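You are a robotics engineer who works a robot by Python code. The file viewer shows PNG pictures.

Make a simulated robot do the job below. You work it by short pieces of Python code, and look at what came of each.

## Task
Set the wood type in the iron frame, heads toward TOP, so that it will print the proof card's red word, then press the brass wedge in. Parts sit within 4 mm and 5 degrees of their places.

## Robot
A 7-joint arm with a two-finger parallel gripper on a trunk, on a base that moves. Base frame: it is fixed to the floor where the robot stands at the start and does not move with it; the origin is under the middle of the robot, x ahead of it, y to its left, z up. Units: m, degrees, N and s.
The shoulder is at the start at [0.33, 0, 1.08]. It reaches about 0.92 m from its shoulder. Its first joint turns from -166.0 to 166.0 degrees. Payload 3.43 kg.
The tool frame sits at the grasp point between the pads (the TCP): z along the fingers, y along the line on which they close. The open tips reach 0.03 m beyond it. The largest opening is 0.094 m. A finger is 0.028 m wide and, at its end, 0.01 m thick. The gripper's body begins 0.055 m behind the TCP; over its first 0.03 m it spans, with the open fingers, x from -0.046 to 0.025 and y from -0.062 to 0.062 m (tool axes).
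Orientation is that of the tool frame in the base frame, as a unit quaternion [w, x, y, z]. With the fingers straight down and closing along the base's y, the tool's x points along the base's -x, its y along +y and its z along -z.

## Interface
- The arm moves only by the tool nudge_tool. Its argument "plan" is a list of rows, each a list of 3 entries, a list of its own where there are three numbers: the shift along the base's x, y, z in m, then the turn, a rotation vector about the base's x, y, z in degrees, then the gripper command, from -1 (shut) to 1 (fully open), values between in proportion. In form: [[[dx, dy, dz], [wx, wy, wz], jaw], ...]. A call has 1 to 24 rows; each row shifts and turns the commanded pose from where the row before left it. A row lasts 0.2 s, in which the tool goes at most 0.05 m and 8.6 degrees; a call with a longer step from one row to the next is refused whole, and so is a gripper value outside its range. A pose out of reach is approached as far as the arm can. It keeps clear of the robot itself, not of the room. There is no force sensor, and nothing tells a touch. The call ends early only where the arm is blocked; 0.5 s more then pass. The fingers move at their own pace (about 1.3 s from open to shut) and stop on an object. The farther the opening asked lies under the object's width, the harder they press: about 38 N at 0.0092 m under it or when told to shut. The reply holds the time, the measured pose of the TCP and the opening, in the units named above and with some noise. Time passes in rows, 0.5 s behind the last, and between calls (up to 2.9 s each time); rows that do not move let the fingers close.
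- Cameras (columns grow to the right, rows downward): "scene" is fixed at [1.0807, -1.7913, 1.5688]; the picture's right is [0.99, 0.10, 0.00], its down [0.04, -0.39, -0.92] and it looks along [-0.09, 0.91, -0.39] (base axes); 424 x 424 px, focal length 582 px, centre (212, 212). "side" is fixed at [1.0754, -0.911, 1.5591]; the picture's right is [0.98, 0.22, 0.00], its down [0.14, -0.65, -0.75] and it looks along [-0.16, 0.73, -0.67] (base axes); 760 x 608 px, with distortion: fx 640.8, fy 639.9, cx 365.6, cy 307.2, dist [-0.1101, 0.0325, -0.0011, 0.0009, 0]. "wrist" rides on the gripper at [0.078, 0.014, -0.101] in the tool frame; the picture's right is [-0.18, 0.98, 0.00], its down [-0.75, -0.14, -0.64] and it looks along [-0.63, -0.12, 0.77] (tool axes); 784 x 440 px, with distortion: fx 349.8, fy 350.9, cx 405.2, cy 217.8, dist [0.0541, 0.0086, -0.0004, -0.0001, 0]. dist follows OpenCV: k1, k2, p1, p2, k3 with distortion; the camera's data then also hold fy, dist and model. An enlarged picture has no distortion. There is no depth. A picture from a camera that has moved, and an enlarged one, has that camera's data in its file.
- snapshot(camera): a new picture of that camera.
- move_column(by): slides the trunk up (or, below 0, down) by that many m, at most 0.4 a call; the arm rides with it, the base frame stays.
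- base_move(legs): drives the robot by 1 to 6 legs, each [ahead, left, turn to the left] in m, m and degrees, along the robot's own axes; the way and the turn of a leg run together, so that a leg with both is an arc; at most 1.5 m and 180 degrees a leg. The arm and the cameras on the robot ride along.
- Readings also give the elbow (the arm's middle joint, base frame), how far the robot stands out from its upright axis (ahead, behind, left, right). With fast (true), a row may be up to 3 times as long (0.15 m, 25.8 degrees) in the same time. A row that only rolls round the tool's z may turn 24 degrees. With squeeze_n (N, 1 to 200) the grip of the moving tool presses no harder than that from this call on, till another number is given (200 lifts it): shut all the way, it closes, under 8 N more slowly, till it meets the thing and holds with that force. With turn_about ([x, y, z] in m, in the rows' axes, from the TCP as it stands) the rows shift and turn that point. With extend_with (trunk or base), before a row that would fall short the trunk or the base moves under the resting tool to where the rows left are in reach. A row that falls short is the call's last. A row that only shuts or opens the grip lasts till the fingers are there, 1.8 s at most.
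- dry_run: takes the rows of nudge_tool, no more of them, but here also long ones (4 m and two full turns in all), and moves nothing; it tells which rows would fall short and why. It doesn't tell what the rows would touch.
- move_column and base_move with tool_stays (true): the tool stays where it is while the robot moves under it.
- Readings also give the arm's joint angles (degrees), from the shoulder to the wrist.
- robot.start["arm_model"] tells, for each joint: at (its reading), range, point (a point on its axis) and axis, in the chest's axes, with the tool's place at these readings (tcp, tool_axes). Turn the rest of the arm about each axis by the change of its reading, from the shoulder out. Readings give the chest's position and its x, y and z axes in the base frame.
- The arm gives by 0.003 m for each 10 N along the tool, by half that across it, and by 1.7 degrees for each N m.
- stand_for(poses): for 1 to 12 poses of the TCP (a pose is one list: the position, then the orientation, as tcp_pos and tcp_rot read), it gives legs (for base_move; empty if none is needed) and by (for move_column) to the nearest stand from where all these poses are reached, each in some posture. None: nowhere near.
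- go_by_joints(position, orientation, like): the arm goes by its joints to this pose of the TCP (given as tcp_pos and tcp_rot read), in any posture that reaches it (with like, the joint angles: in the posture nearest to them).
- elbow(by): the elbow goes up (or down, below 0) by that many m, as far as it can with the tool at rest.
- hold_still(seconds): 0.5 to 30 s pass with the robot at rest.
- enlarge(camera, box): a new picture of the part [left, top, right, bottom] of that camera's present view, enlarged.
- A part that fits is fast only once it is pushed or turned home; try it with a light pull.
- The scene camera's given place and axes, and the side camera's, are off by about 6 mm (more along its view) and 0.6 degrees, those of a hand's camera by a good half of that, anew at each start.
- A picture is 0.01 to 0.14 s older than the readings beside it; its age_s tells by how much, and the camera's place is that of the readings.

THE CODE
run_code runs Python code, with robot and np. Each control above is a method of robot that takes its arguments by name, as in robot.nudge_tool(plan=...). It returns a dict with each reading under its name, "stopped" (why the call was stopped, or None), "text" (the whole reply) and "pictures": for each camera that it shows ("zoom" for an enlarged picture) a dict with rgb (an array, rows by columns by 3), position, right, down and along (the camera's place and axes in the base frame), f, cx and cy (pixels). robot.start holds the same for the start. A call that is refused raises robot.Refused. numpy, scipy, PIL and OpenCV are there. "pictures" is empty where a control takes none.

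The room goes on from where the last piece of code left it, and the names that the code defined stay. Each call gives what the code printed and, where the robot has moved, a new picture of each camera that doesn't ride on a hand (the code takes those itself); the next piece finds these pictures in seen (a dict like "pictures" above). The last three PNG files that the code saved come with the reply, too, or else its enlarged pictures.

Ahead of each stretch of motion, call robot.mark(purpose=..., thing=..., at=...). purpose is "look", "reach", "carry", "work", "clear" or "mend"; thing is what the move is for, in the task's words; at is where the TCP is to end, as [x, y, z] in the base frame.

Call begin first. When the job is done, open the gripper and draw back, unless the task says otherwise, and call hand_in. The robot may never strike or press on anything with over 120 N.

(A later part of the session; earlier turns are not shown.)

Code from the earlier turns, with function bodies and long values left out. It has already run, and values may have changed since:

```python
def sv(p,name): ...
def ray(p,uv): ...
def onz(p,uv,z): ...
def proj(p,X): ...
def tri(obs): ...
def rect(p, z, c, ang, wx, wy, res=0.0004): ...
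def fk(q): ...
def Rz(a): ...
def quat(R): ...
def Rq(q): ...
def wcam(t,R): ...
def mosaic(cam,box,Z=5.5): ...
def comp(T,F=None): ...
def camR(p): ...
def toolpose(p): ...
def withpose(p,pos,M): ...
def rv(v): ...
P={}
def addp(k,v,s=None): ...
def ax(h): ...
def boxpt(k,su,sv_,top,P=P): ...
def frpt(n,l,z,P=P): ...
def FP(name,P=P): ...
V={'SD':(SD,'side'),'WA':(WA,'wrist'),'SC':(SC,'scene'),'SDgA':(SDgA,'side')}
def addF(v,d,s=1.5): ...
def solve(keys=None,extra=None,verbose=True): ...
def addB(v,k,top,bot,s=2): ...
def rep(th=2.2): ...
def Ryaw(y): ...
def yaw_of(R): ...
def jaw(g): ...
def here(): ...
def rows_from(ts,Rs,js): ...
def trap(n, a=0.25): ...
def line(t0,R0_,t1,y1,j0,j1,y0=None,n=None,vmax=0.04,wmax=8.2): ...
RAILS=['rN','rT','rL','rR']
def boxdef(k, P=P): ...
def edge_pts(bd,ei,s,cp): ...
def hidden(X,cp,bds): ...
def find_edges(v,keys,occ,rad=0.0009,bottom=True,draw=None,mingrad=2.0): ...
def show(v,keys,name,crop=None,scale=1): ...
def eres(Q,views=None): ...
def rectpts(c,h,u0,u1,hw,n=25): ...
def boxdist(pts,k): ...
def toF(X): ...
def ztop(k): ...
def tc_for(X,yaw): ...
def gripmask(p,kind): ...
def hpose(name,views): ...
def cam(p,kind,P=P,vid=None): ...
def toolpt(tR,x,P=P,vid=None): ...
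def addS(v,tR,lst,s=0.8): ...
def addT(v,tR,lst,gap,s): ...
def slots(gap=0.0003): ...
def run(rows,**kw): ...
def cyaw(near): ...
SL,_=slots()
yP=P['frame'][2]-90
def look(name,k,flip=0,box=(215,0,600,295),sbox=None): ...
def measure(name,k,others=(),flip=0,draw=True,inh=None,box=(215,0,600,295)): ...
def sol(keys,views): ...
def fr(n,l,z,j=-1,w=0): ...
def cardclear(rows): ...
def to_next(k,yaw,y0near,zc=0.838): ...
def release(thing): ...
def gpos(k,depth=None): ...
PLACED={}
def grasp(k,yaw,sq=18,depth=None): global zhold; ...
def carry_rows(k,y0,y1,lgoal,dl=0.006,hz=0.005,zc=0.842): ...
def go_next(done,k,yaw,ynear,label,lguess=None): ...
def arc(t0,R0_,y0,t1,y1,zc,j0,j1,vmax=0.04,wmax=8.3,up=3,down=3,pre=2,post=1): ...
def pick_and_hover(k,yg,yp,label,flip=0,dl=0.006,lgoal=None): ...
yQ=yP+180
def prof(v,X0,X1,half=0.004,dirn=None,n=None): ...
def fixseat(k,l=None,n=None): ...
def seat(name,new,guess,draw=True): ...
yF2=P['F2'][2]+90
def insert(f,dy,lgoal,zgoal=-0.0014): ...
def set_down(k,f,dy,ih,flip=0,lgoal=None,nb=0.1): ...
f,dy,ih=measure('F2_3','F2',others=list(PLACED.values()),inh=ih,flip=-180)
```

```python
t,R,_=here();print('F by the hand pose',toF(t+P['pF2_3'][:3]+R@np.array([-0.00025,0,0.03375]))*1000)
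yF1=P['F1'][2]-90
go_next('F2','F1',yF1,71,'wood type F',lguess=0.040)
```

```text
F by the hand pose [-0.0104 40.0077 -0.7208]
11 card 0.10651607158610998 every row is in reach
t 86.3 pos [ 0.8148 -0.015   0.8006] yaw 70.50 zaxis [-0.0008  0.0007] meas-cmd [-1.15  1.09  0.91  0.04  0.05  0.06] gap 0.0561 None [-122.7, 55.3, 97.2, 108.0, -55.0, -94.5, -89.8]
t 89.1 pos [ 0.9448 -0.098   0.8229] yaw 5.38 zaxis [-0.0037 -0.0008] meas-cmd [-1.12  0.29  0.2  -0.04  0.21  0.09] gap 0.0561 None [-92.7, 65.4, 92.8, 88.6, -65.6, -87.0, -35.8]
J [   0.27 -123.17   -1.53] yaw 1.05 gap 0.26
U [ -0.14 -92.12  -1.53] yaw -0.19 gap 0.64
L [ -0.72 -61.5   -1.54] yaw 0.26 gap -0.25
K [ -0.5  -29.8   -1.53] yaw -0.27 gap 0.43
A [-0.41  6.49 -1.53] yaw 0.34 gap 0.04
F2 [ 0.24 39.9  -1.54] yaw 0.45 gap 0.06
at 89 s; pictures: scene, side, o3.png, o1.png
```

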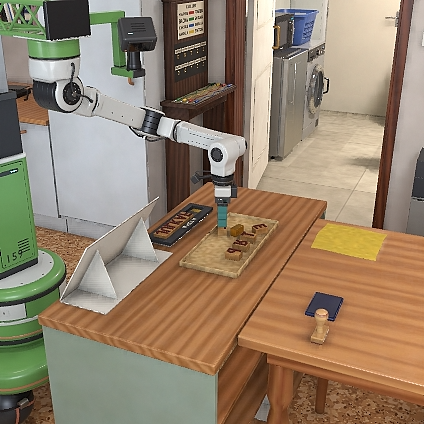

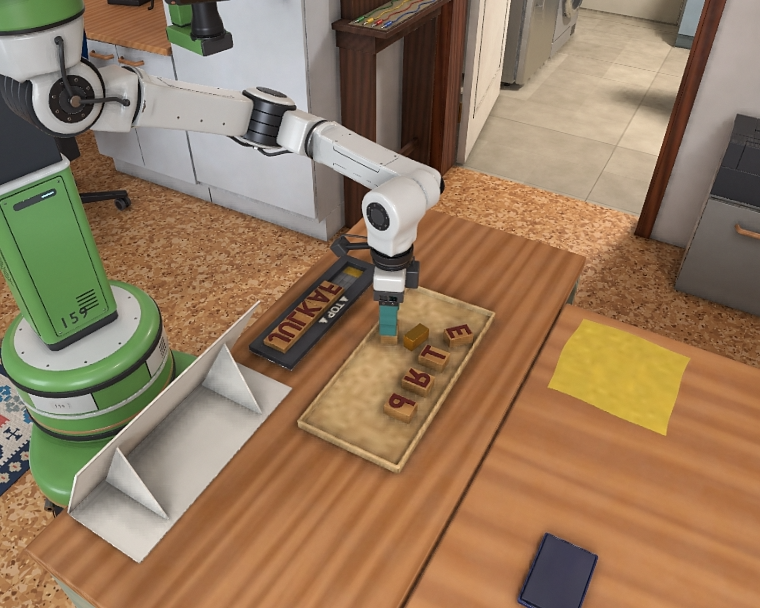

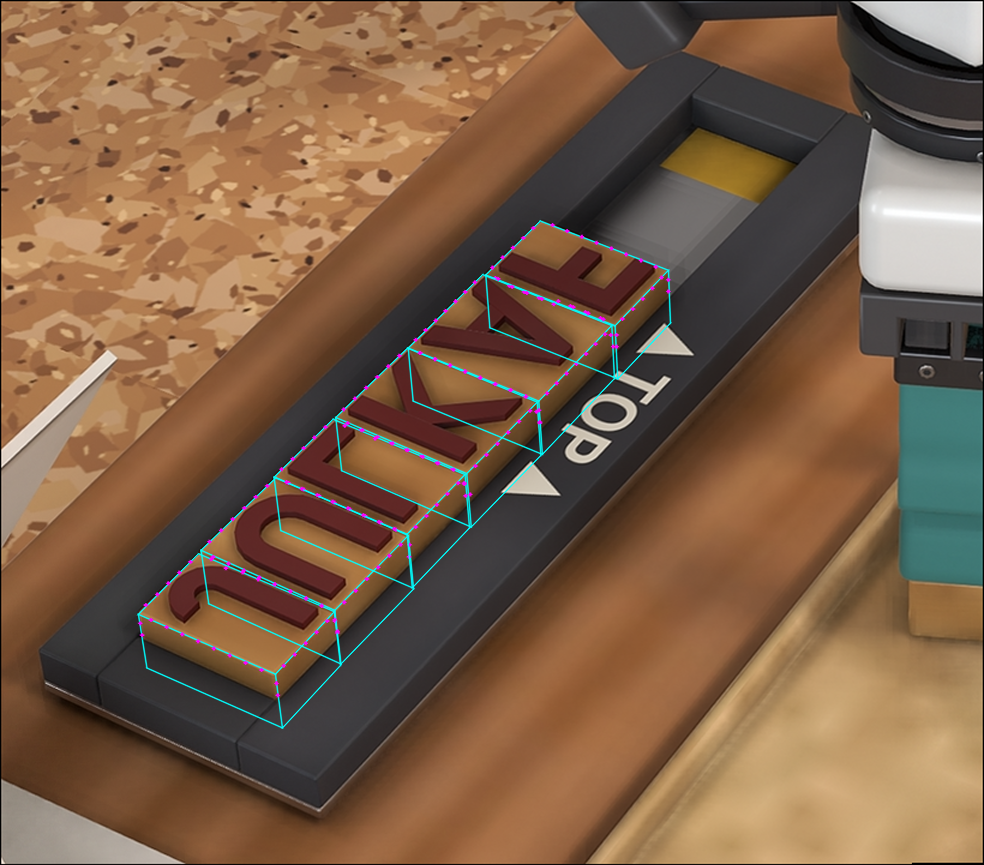

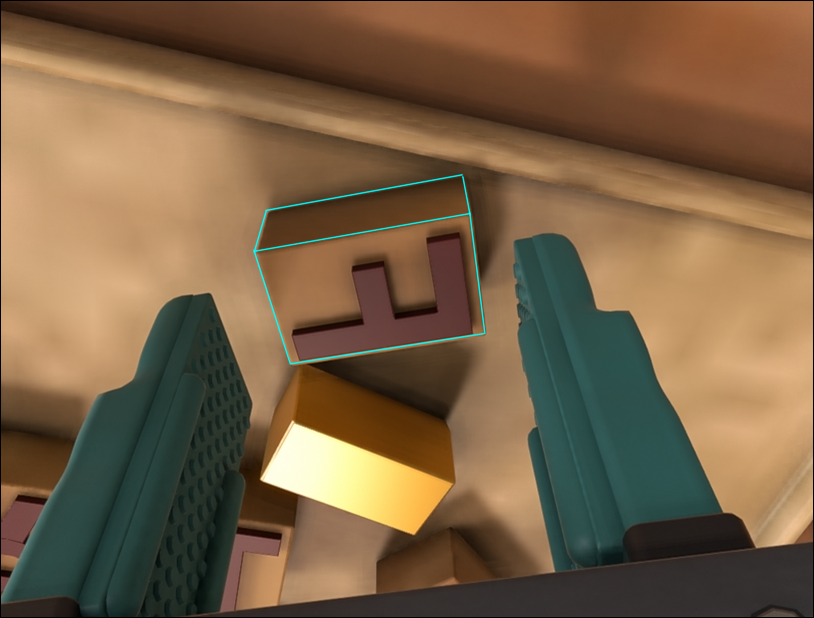

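```python
f,dy,ih=pick_and_hover('F1',yF1,yP,'wood type F',flip=0,dl=0.006)
```

```text
t 91.6 pos [ 0.9468 -0.0966  0.799 ] yaw 5.40 zaxis [0.0015 0.0001] meas-cmd [ 0.91  1.71 -0.7   0.01 -0.09  0.11] gap 0.0439 None [-92.5, 63.5, 93.7, 86.4, -63.7, -85.1, -34.6]
21 card 0.1389048895405849
every row is in reach
t 96.0 pos [0.8278 0.0183 0.816 ] yaw -108.80 zaxis [ 0.0033 -0.0016] meas-cmd [ 1.33 -0.38  0.76 -0.09 -0.19  0.4 ] gap 0.0439 None [-116.0, 78.0, 110.6, 102.9, -73.0, -73.0, 84.0]
F1@F1_1 n,l,z mm [ 0.7  77.24 15.95] yaw 0.46 tilt [-0.43 -0.13] in tool [ 1.21  0.03 32.64] pose corr [-0.75  0.57  0.26] rms [0.86, 0.61]
at 96 s; pictures: scene, side, o1.png, o2.png
```

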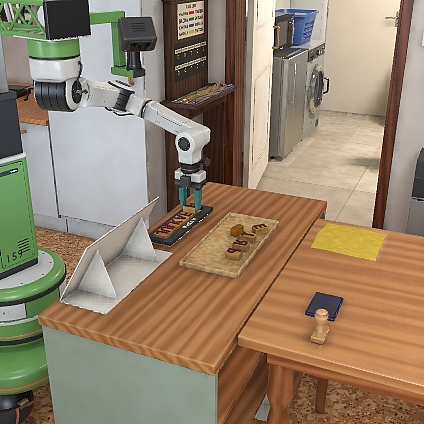

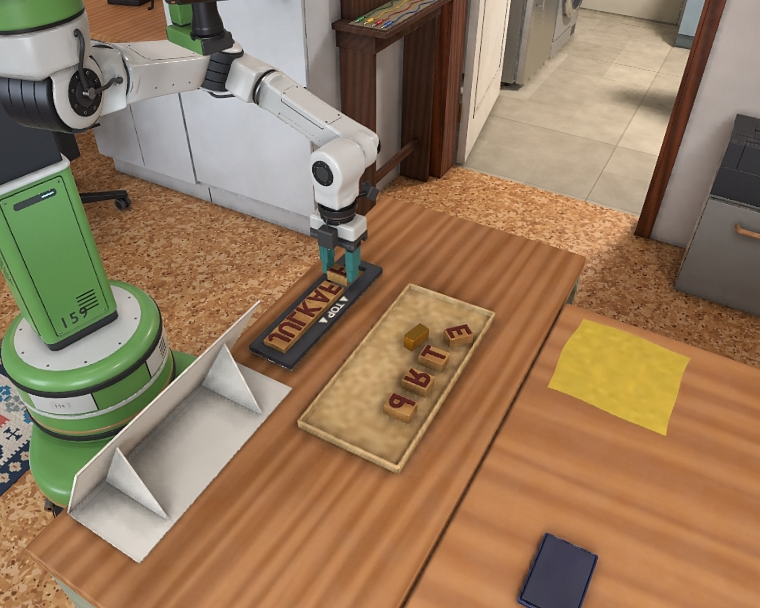

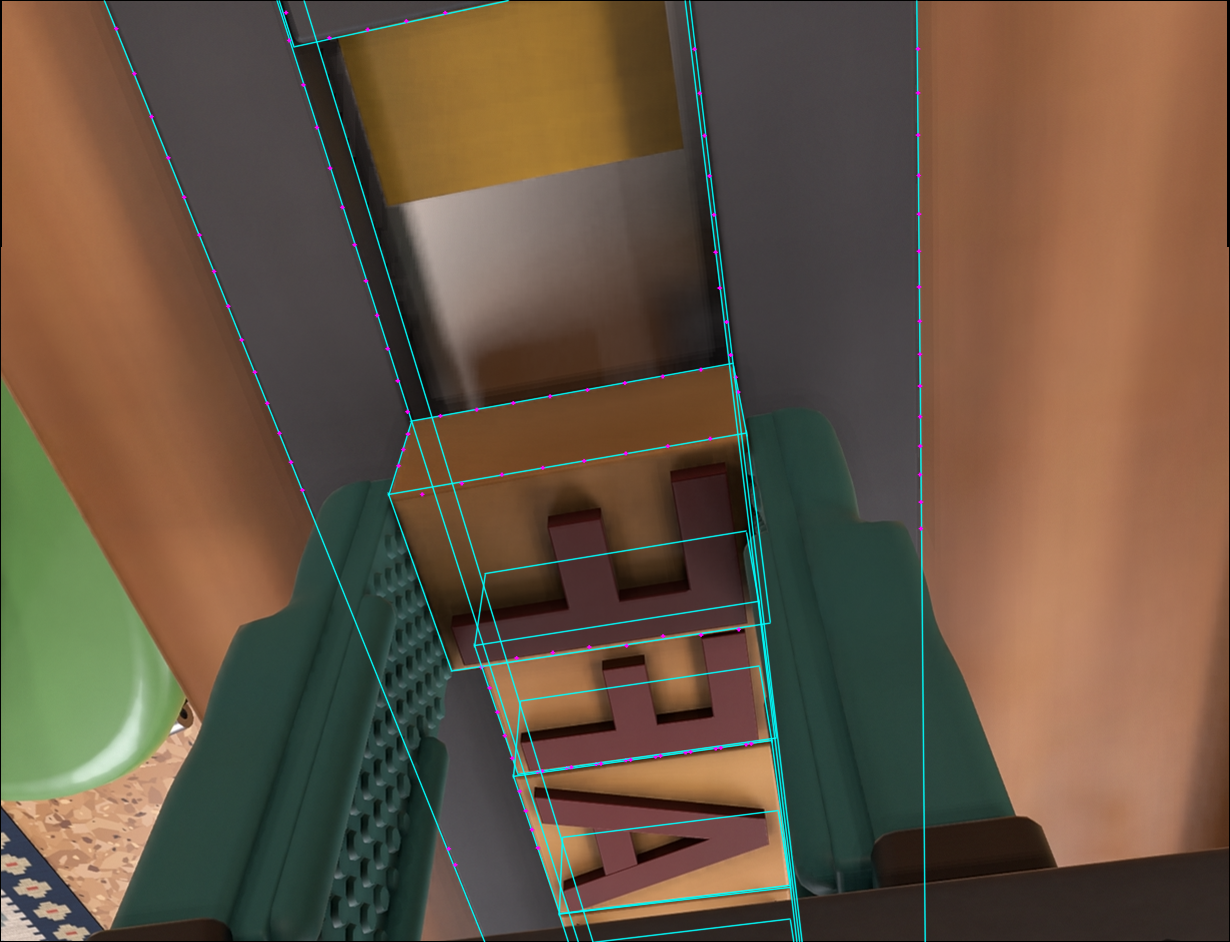

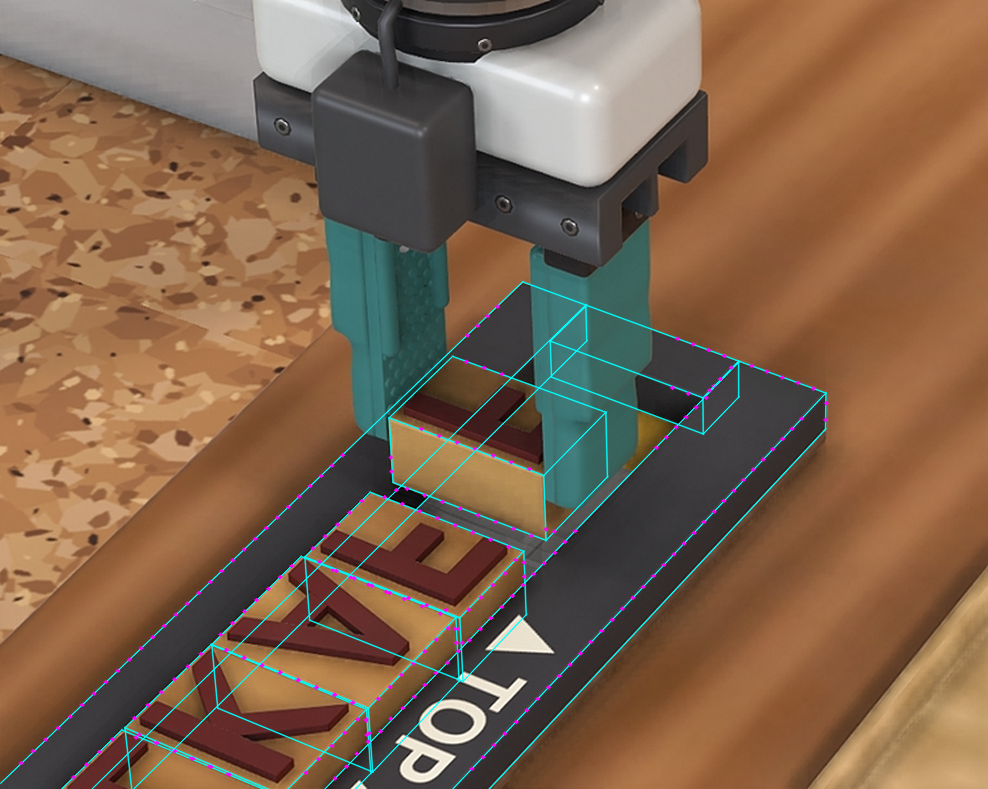

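```python
ih0=ih.copy()
f,dy,ih=set_down('F1',f,dy,ih,flip=0,nb=0.1,lgoal=SL['F1']-0.0003)
t,R,_=here()
if 'pF1_3' in P: print('by the hand pose',toF(t+P['pF1_3'][:3]+R@ih0)*1000)
```

```text
t 96.8 pos [0.8264 0.0186 0.8114] yaw -109.25 zaxis [ 0.0021 -0.0024] meas-cmd [ 0.61 -0.32  0.51 -0.14 -0.12  0.42] gap 0.0439 None [-116.1, 77.6, 111.1, 102.6, -72.6, -72.6, 84.6]
F1@F1_2 n,l,z mm [-0.52 76.96 10.38] yaw -0.07 tilt [-0.09 -0.12] in tool [ 1.3   0.05 33.04] pose corr [-0.54  0.34 -0.31] rms [0.74, 0.66]
t 98.0 pos [0.8244 0.0107 0.7998] yaw -109.32 zaxis [ 0.0018 -0.0042] meas-cmd [ 0.7  -0.91  0.72 -0.24 -0.1   0.28] gap 0.0439 None [-115.7, 76.4, 112.0, 102.5, -71.1, -72.0, 83.6]
F1@F1_3 n,l,z mm [-0.08 69.58 -0.91] yaw -0.33 tilt [-0.2   0.12] in tool [ 1.22  0.06 32.67] pose corr [-0.5   1.28 -0.39] rms [0.87, 0.7]
by the hand pose [-0.0981 69.5694 -0.8757]
at 98 s; pictures: scene, side, o1.png, o2.png
```

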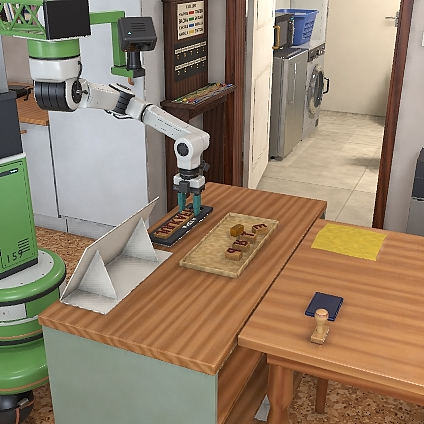

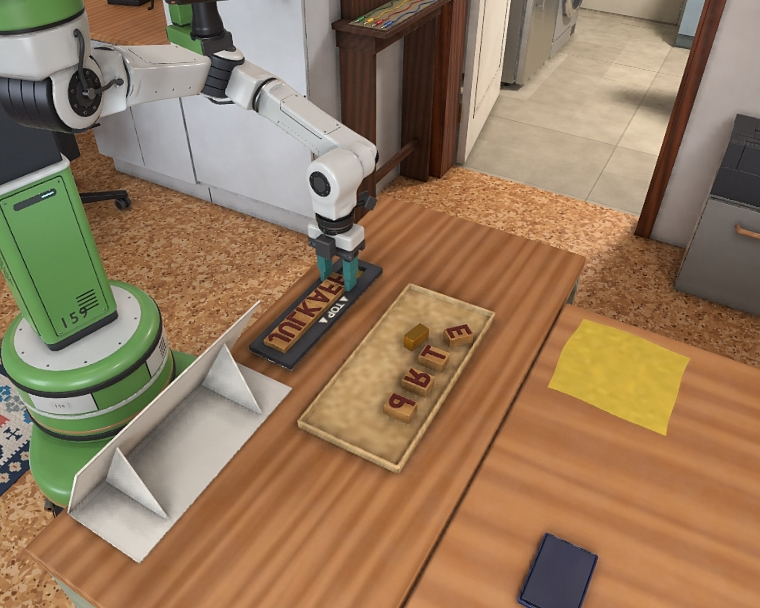

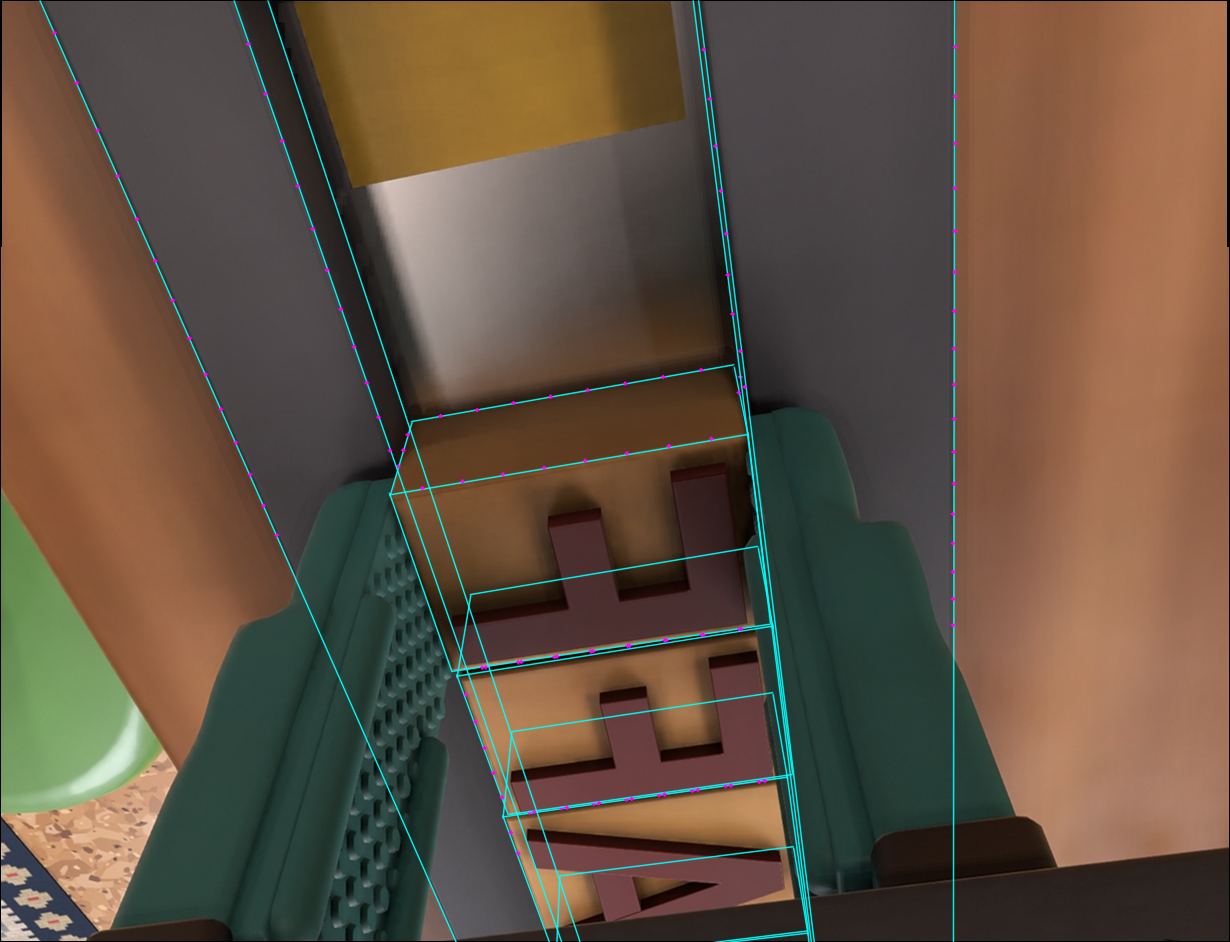

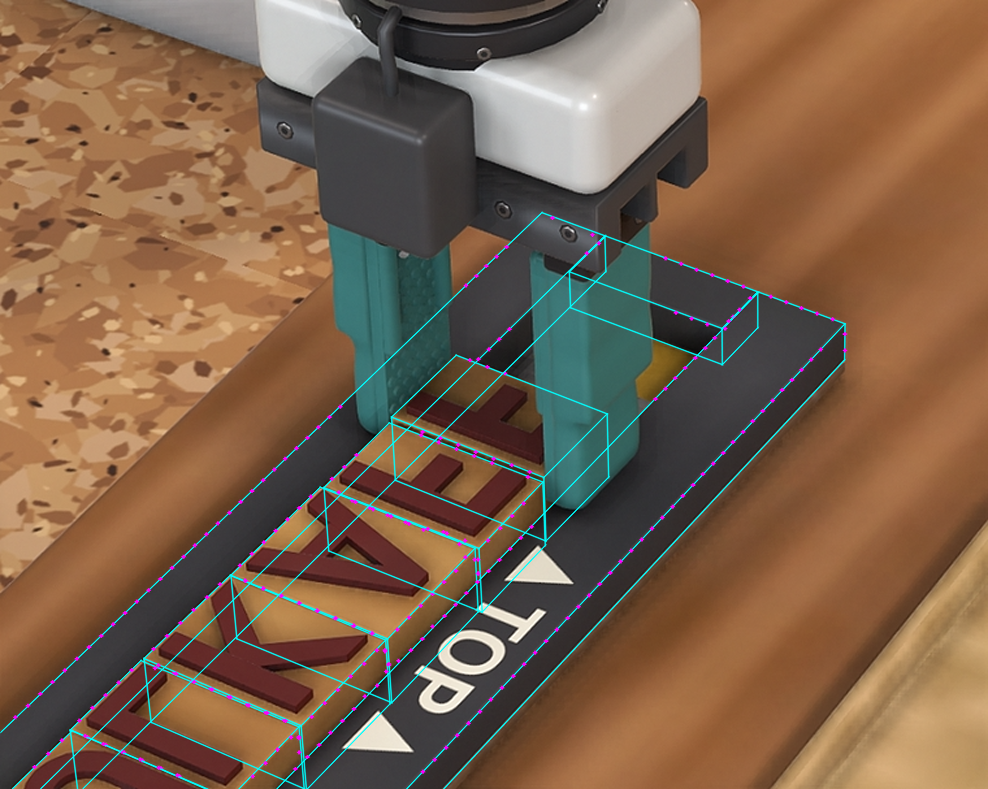

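```python
yE=P['E'][2]+90;print(yE)
go_next('F1','E',yE,-109,'wood type E',lguess=0.0695)
```

```text
-60.02593329753219
10 card 0.17244540307874437 every row is in reach
t 98.8 pos [0.8245 0.0107 0.7995] yaw -109.33 zaxis [ 0.0012 -0.0047] meas-cmd [ 0.82 -0.96  0.38 -0.27 -0.07  0.26] gap 0.0562 None [-115.7, 76.4, 112.0, 102.5, -71.1, -72.0, 83.7]
t 101.3 pos [ 1.0665 -0.0847  0.8212] yaw -59.77 zaxis [-0.0036 -0.0066] meas-cmd [ 0.35  1.15 -1.53 -0.38  0.21  0.25] gap 0.0562 None [-74.5, 72.3, 92.2, 54.8, -76.9, -78.3, 44.6]
J [   0.27 -123.18   -1.53] yaw 1.04 gap 0.25
U [ -0.11 -92.12  -1.53] yaw -0.17 gap 0.65
L [ -0.65 -61.39  -1.53] yaw 0.09 gap -0.14
K [ -0.48 -29.78  -1.53] yaw -0.16 gap 0.35
A [-0.36  6.18 -1.53] yaw 0.39 gap -0.30
F2 [ 0.17 40.61 -1.53] yaw 0.65 gap 1.09
F1 [-0.38 69.77 -1.53] yaw 0.01 gap 0.33
at 101 s; pictures: scene, side, o3.png, o1.png
```

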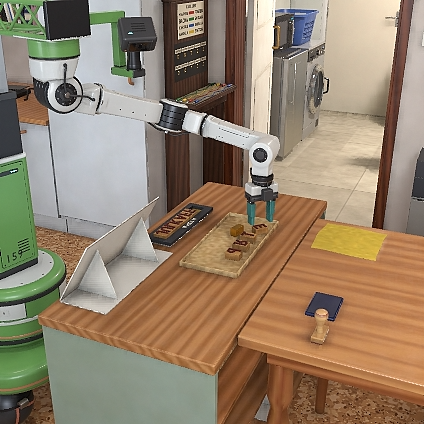

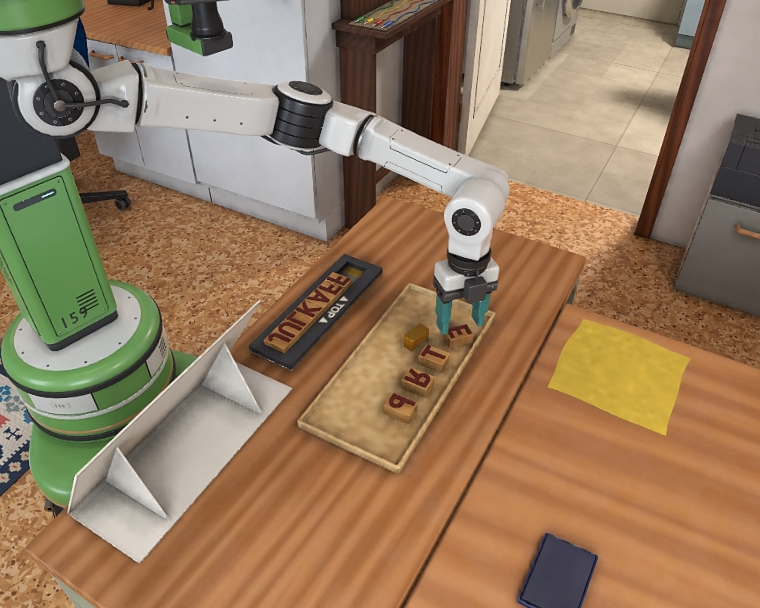

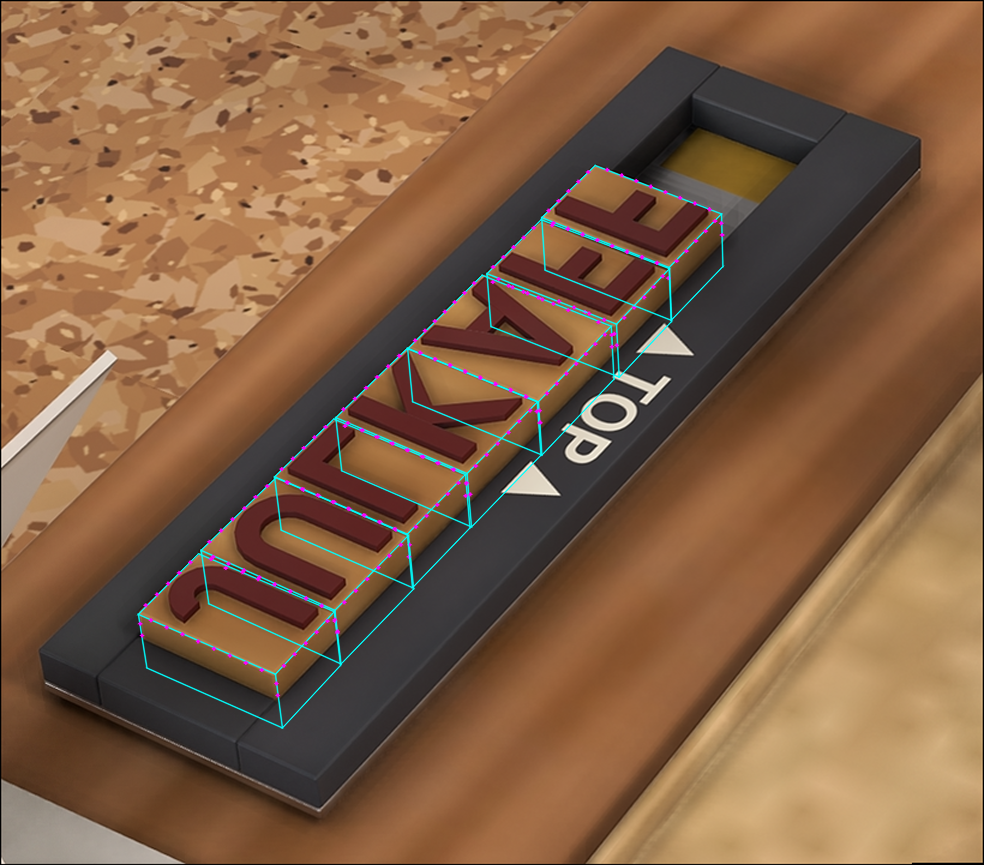

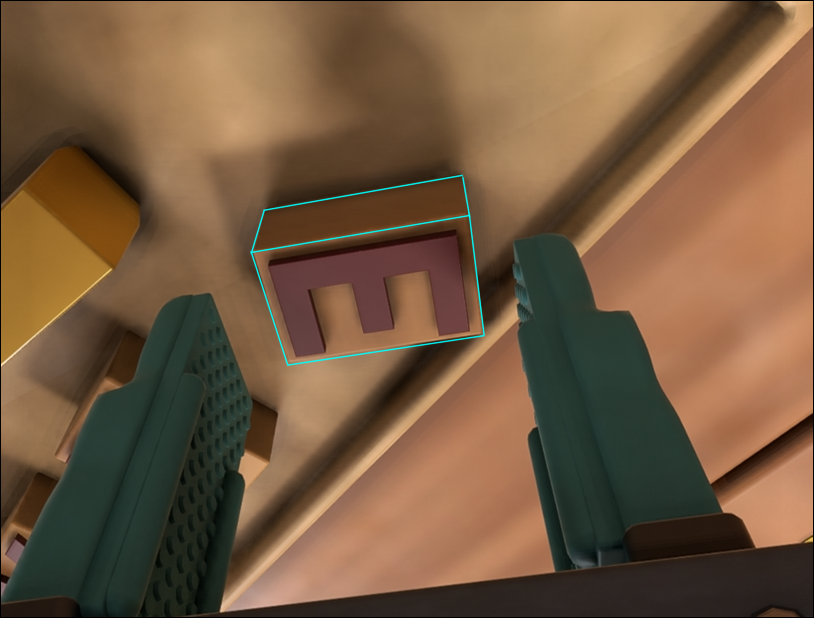

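```python
GD=0.0064
f,dy,ih=pick_and_hover('E',yE,yQ,'wood type E',flip=-180,dl=0.006)
```

```text
t 103.8 pos [ 1.0682 -0.0856  0.7989] yaw -59.92 zaxis [ 0.002  -0.0009] meas-cmd [ 2.02  0.25 -1.4  -0.05 -0.11  0.11] gap 0.0441 None [-73.3, 71.2, 94.0, 52.0, -77.2, -75.4, 45.7]
23 card 0.17473078581722645
every row is in reach
t 108.7 pos [0.836  0.048  0.8151] yaw 71.04 zaxis [ 0.0001 -0.0002] meas-cmd [ 0.05  1.85 -0.73 -0.01 -0.01  0.24] gap 0.0441 None [-121.1, 64.5, 97.5, 98.9, -63.8, -87.1, -84.5]
E@E_1 n,l,z mm [ -0.17 106.29  14.85] yaw 0.17 tilt [-1.24  0.17] in tool [-0.21 -0.05 32.85] pose corr [ 0.25 -0.5   0.27] rms [0.98, 0.59]
at 109 s; pictures: scene, side, o1.png, o2.png
```

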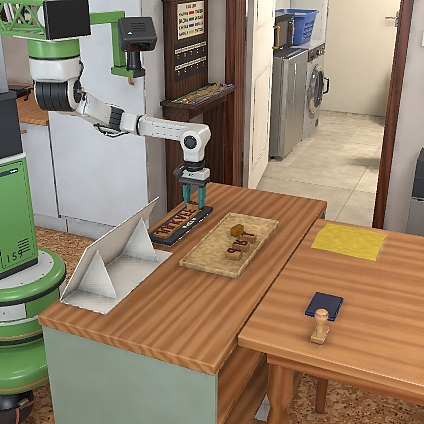

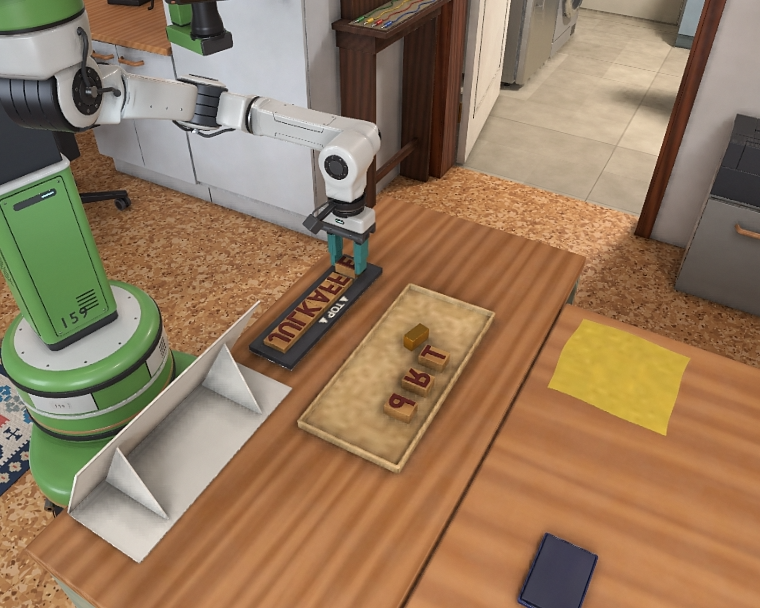

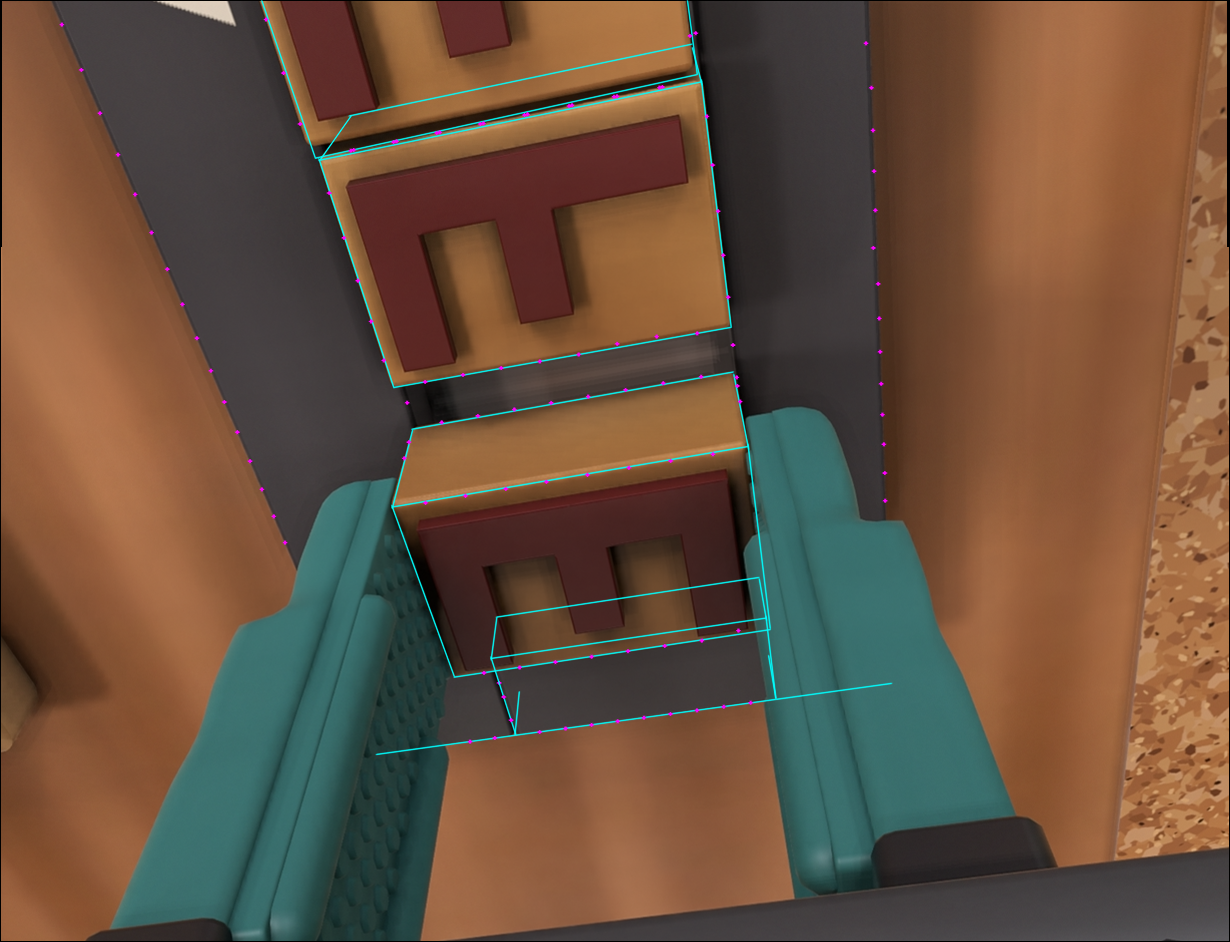

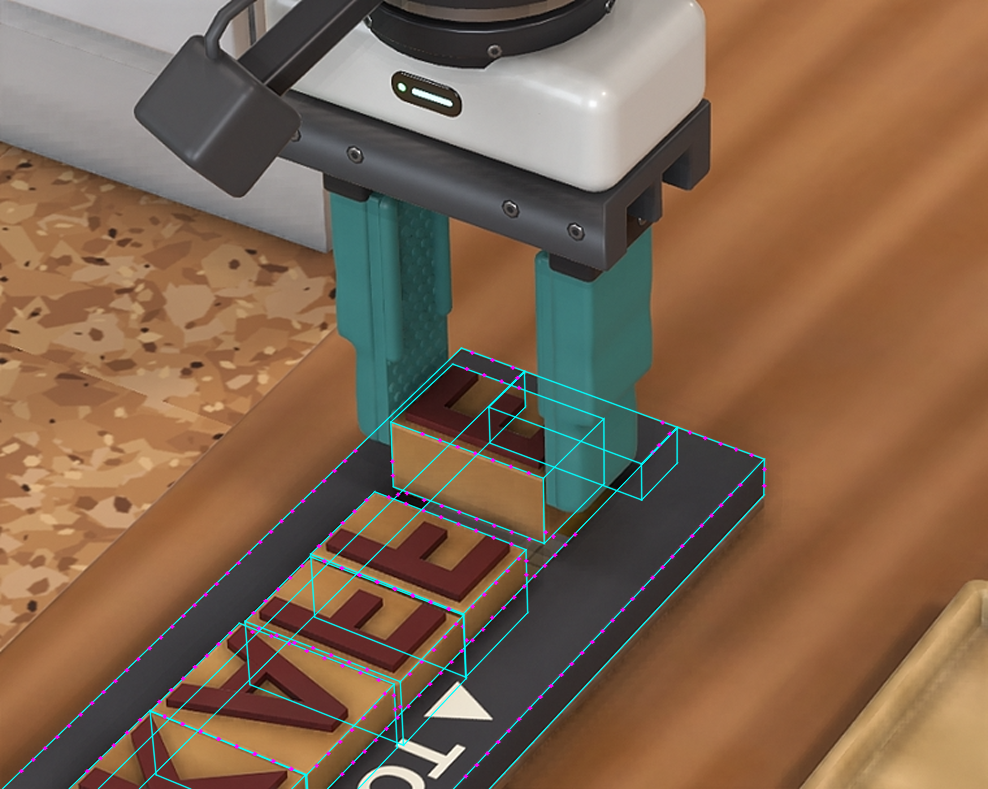

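```python
ih0=ih.copy()
fixseat('F2',0.0398);P['F2@set'][3]=P['frame'][2]
f,dy,ih=set_down('E',f,dy,ih,flip=-180,nb=0.0,lgoal=SL['E']-0.0009)
t,R,_=here()
if 'pE_3' in P: print('by the hand pose',toF(t+P['pE_3'][:3]+R@ih0)*1000)
```

```text
t 109.4 pos [0.8363 0.0473 0.813 ] yaw 70.91 zaxis [ 0.001  -0.0032] meas-cmd [ 0.15  1.21  0.45 -0.18 -0.06  0.28] gap 0.0441 None [-121.0, 64.3, 97.7, 98.7, -63.6, -87.0, -84.4]
E@E_2 n,l,z mm [  0.3  105.37  12.78] yaw -0.26 tilt [-1.43  0.11] in tool [-0.05  0.17 32.48] pose corr [ 0.36 -0.66 -0.1 ] rms [0.72, 0.66]
t 110.9 pos [0.8325 0.0398 0.7996] yaw 71.11 zaxis [0.0005 0.0019] meas-cmd [-0.79  0.67  1.26  0.11 -0.03  0.22] gap 0.0441 None [-121.2, 62.9, 99.0, 99.0, -61.7, -86.2, -85.2]
E@E_3 n,l,z mm [-1.34 97.48 -0.28] yaw 0.17 tilt [-0.08 -0.01] in tool [ 0.87  1.15 31.51] pose corr [ 1.17  0.37 -0.76] rms [1.02, 0.79]
by the hand pose [-0.1403 98.5653 -1.6193]
at 111 s; pictures: scene, side, o1.png, o2.png
```

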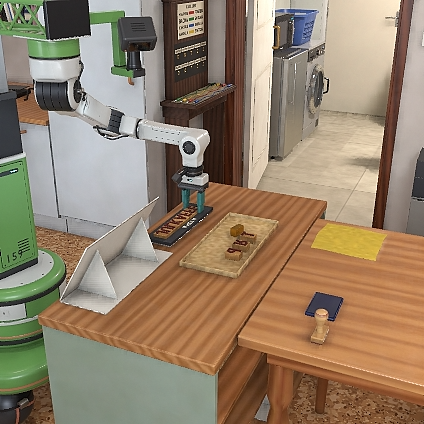

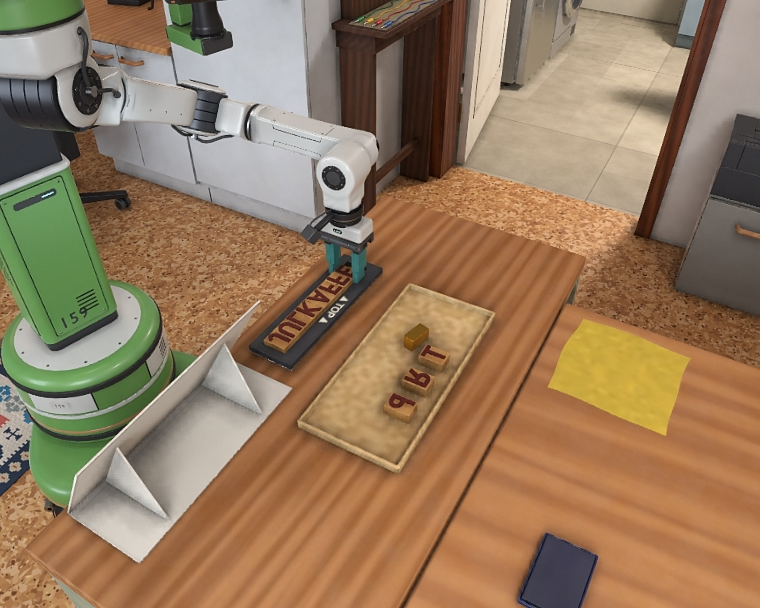

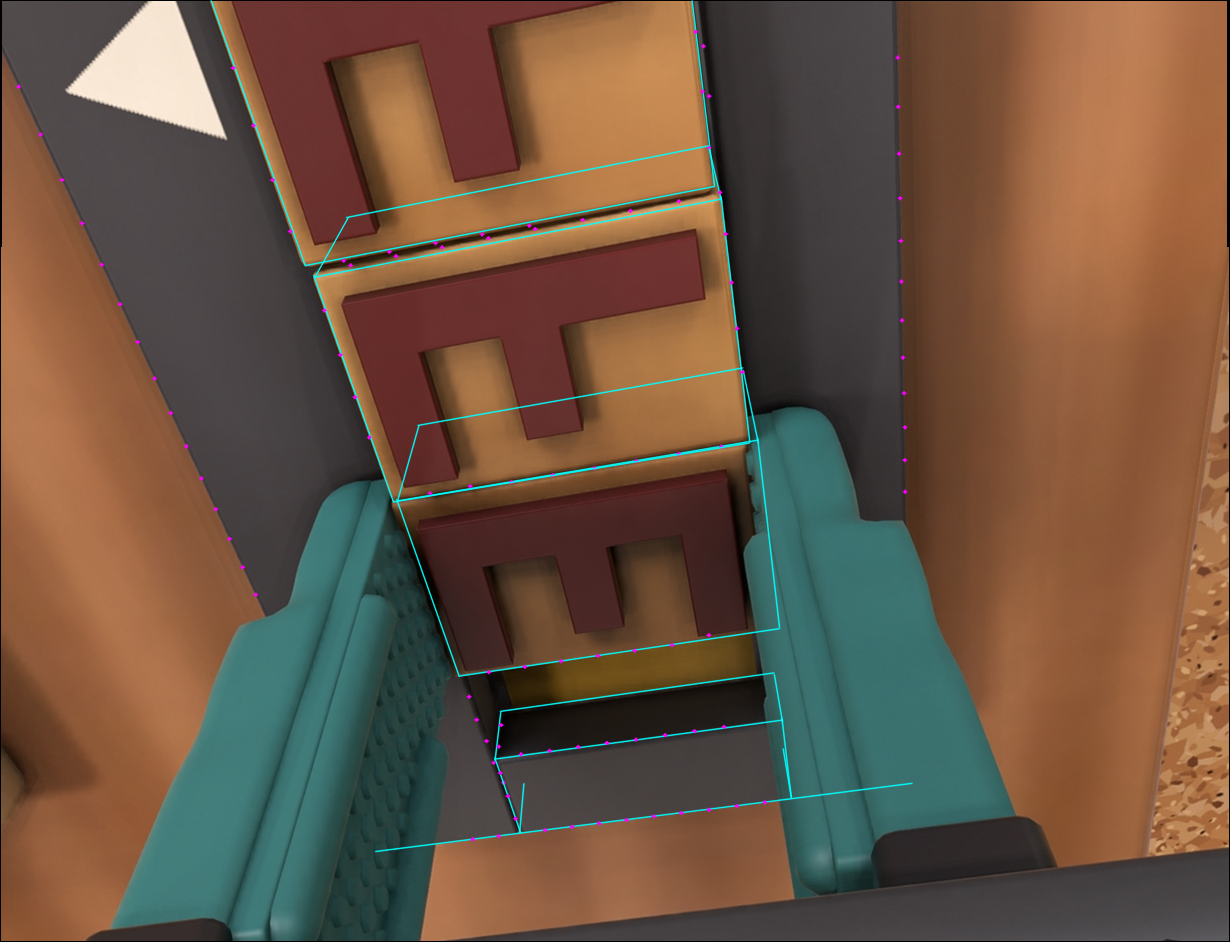

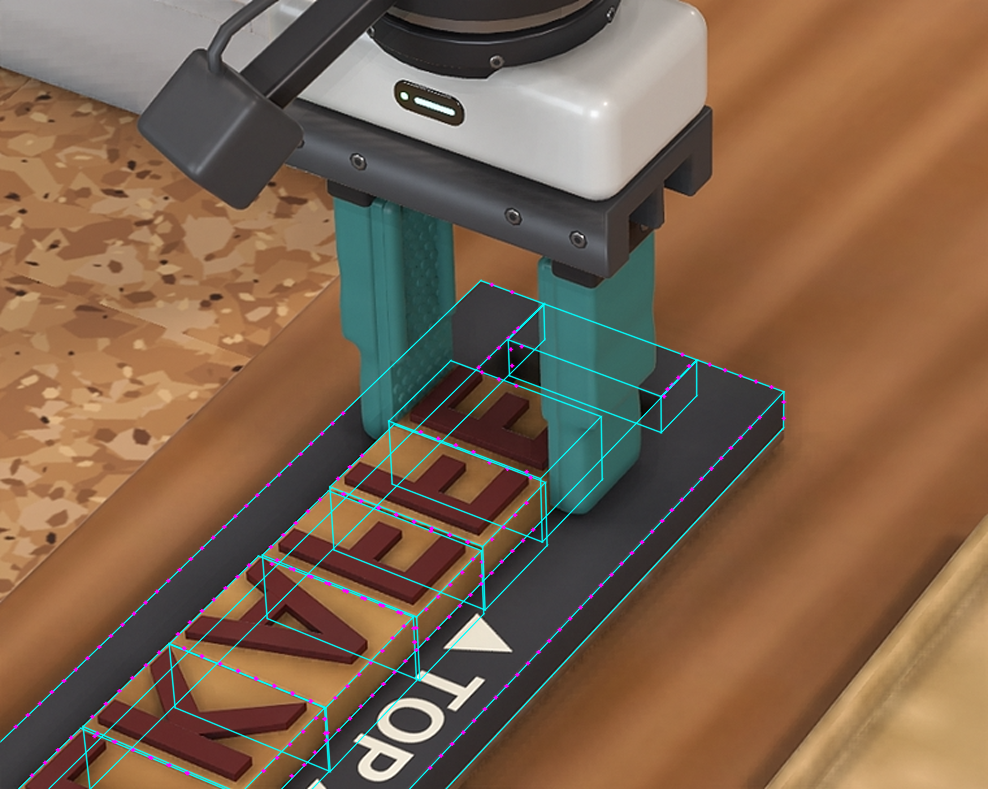

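```python
yW=P['W'][2]+90;print(yW)
GD=0.008
e=go_next('E','W',yW,71,'brass wedge',lguess=0.0984);print('line ends at',e,'room for the wedge',P['fdim'][1]-e)
WW=comp(mosaic('wrist',[310,50,490,200],Z=5.5));V['WW']=(WW,'wrist');sv(WW,'o2.png')
```

```text
-32.391138652252835
16 card 0.15768053396894655 every row is in reach
t 111.7 pos [0.8314 0.0392 0.7993] yaw 71.04 zaxis [0.0015 0.002 ] meas-cmd [-1.9   0.13  0.91  0.12 -0.09  0.15] gap 0.056 None [-121.3, 62.8, 99.1, 99.1, -61.6, -86.2, -85.3]
t 115.4 pos [ 0.9957 -0.1079  0.8291] yaw -32.35 zaxis [-0.0036 -0.0006] meas-cmd [ 1.78 -0.44  0.43 -0.04  0.21  0.04] gap 0.0561 None [-83.8, 72.3, 96.5, 76.9, -74.0, -80.2, 3.6]
J [   0.29 -123.13   -1.53] yaw 1.03 gap 0.30
U [ -0.13 -92.19  -1.53] yaw 0.07 gap 0.52
L [ -0.71 -61.65  -1.54] yaw 0.73 gap -0.32
K [ -0.49 -29.83  -1.53] yaw -0.06 gap 0.56
A [-0.47  6.52 -1.53] yaw 0.40 gap 0.09
F2 [ 0.15 40.2  -1.53] yaw 0.60 gap 0.34
F1 [-0.39 68.88 -1.53] yaw -0.92 gap -0.15
E [-0.28 98.   -1.53] yaw -0.65 gap 0.33
line ends at 0.11238281946907577 room for the wedge 0.024548298272702107
at 115 s; pictures: scene, side, o3.png, o1.png, o2.png
```

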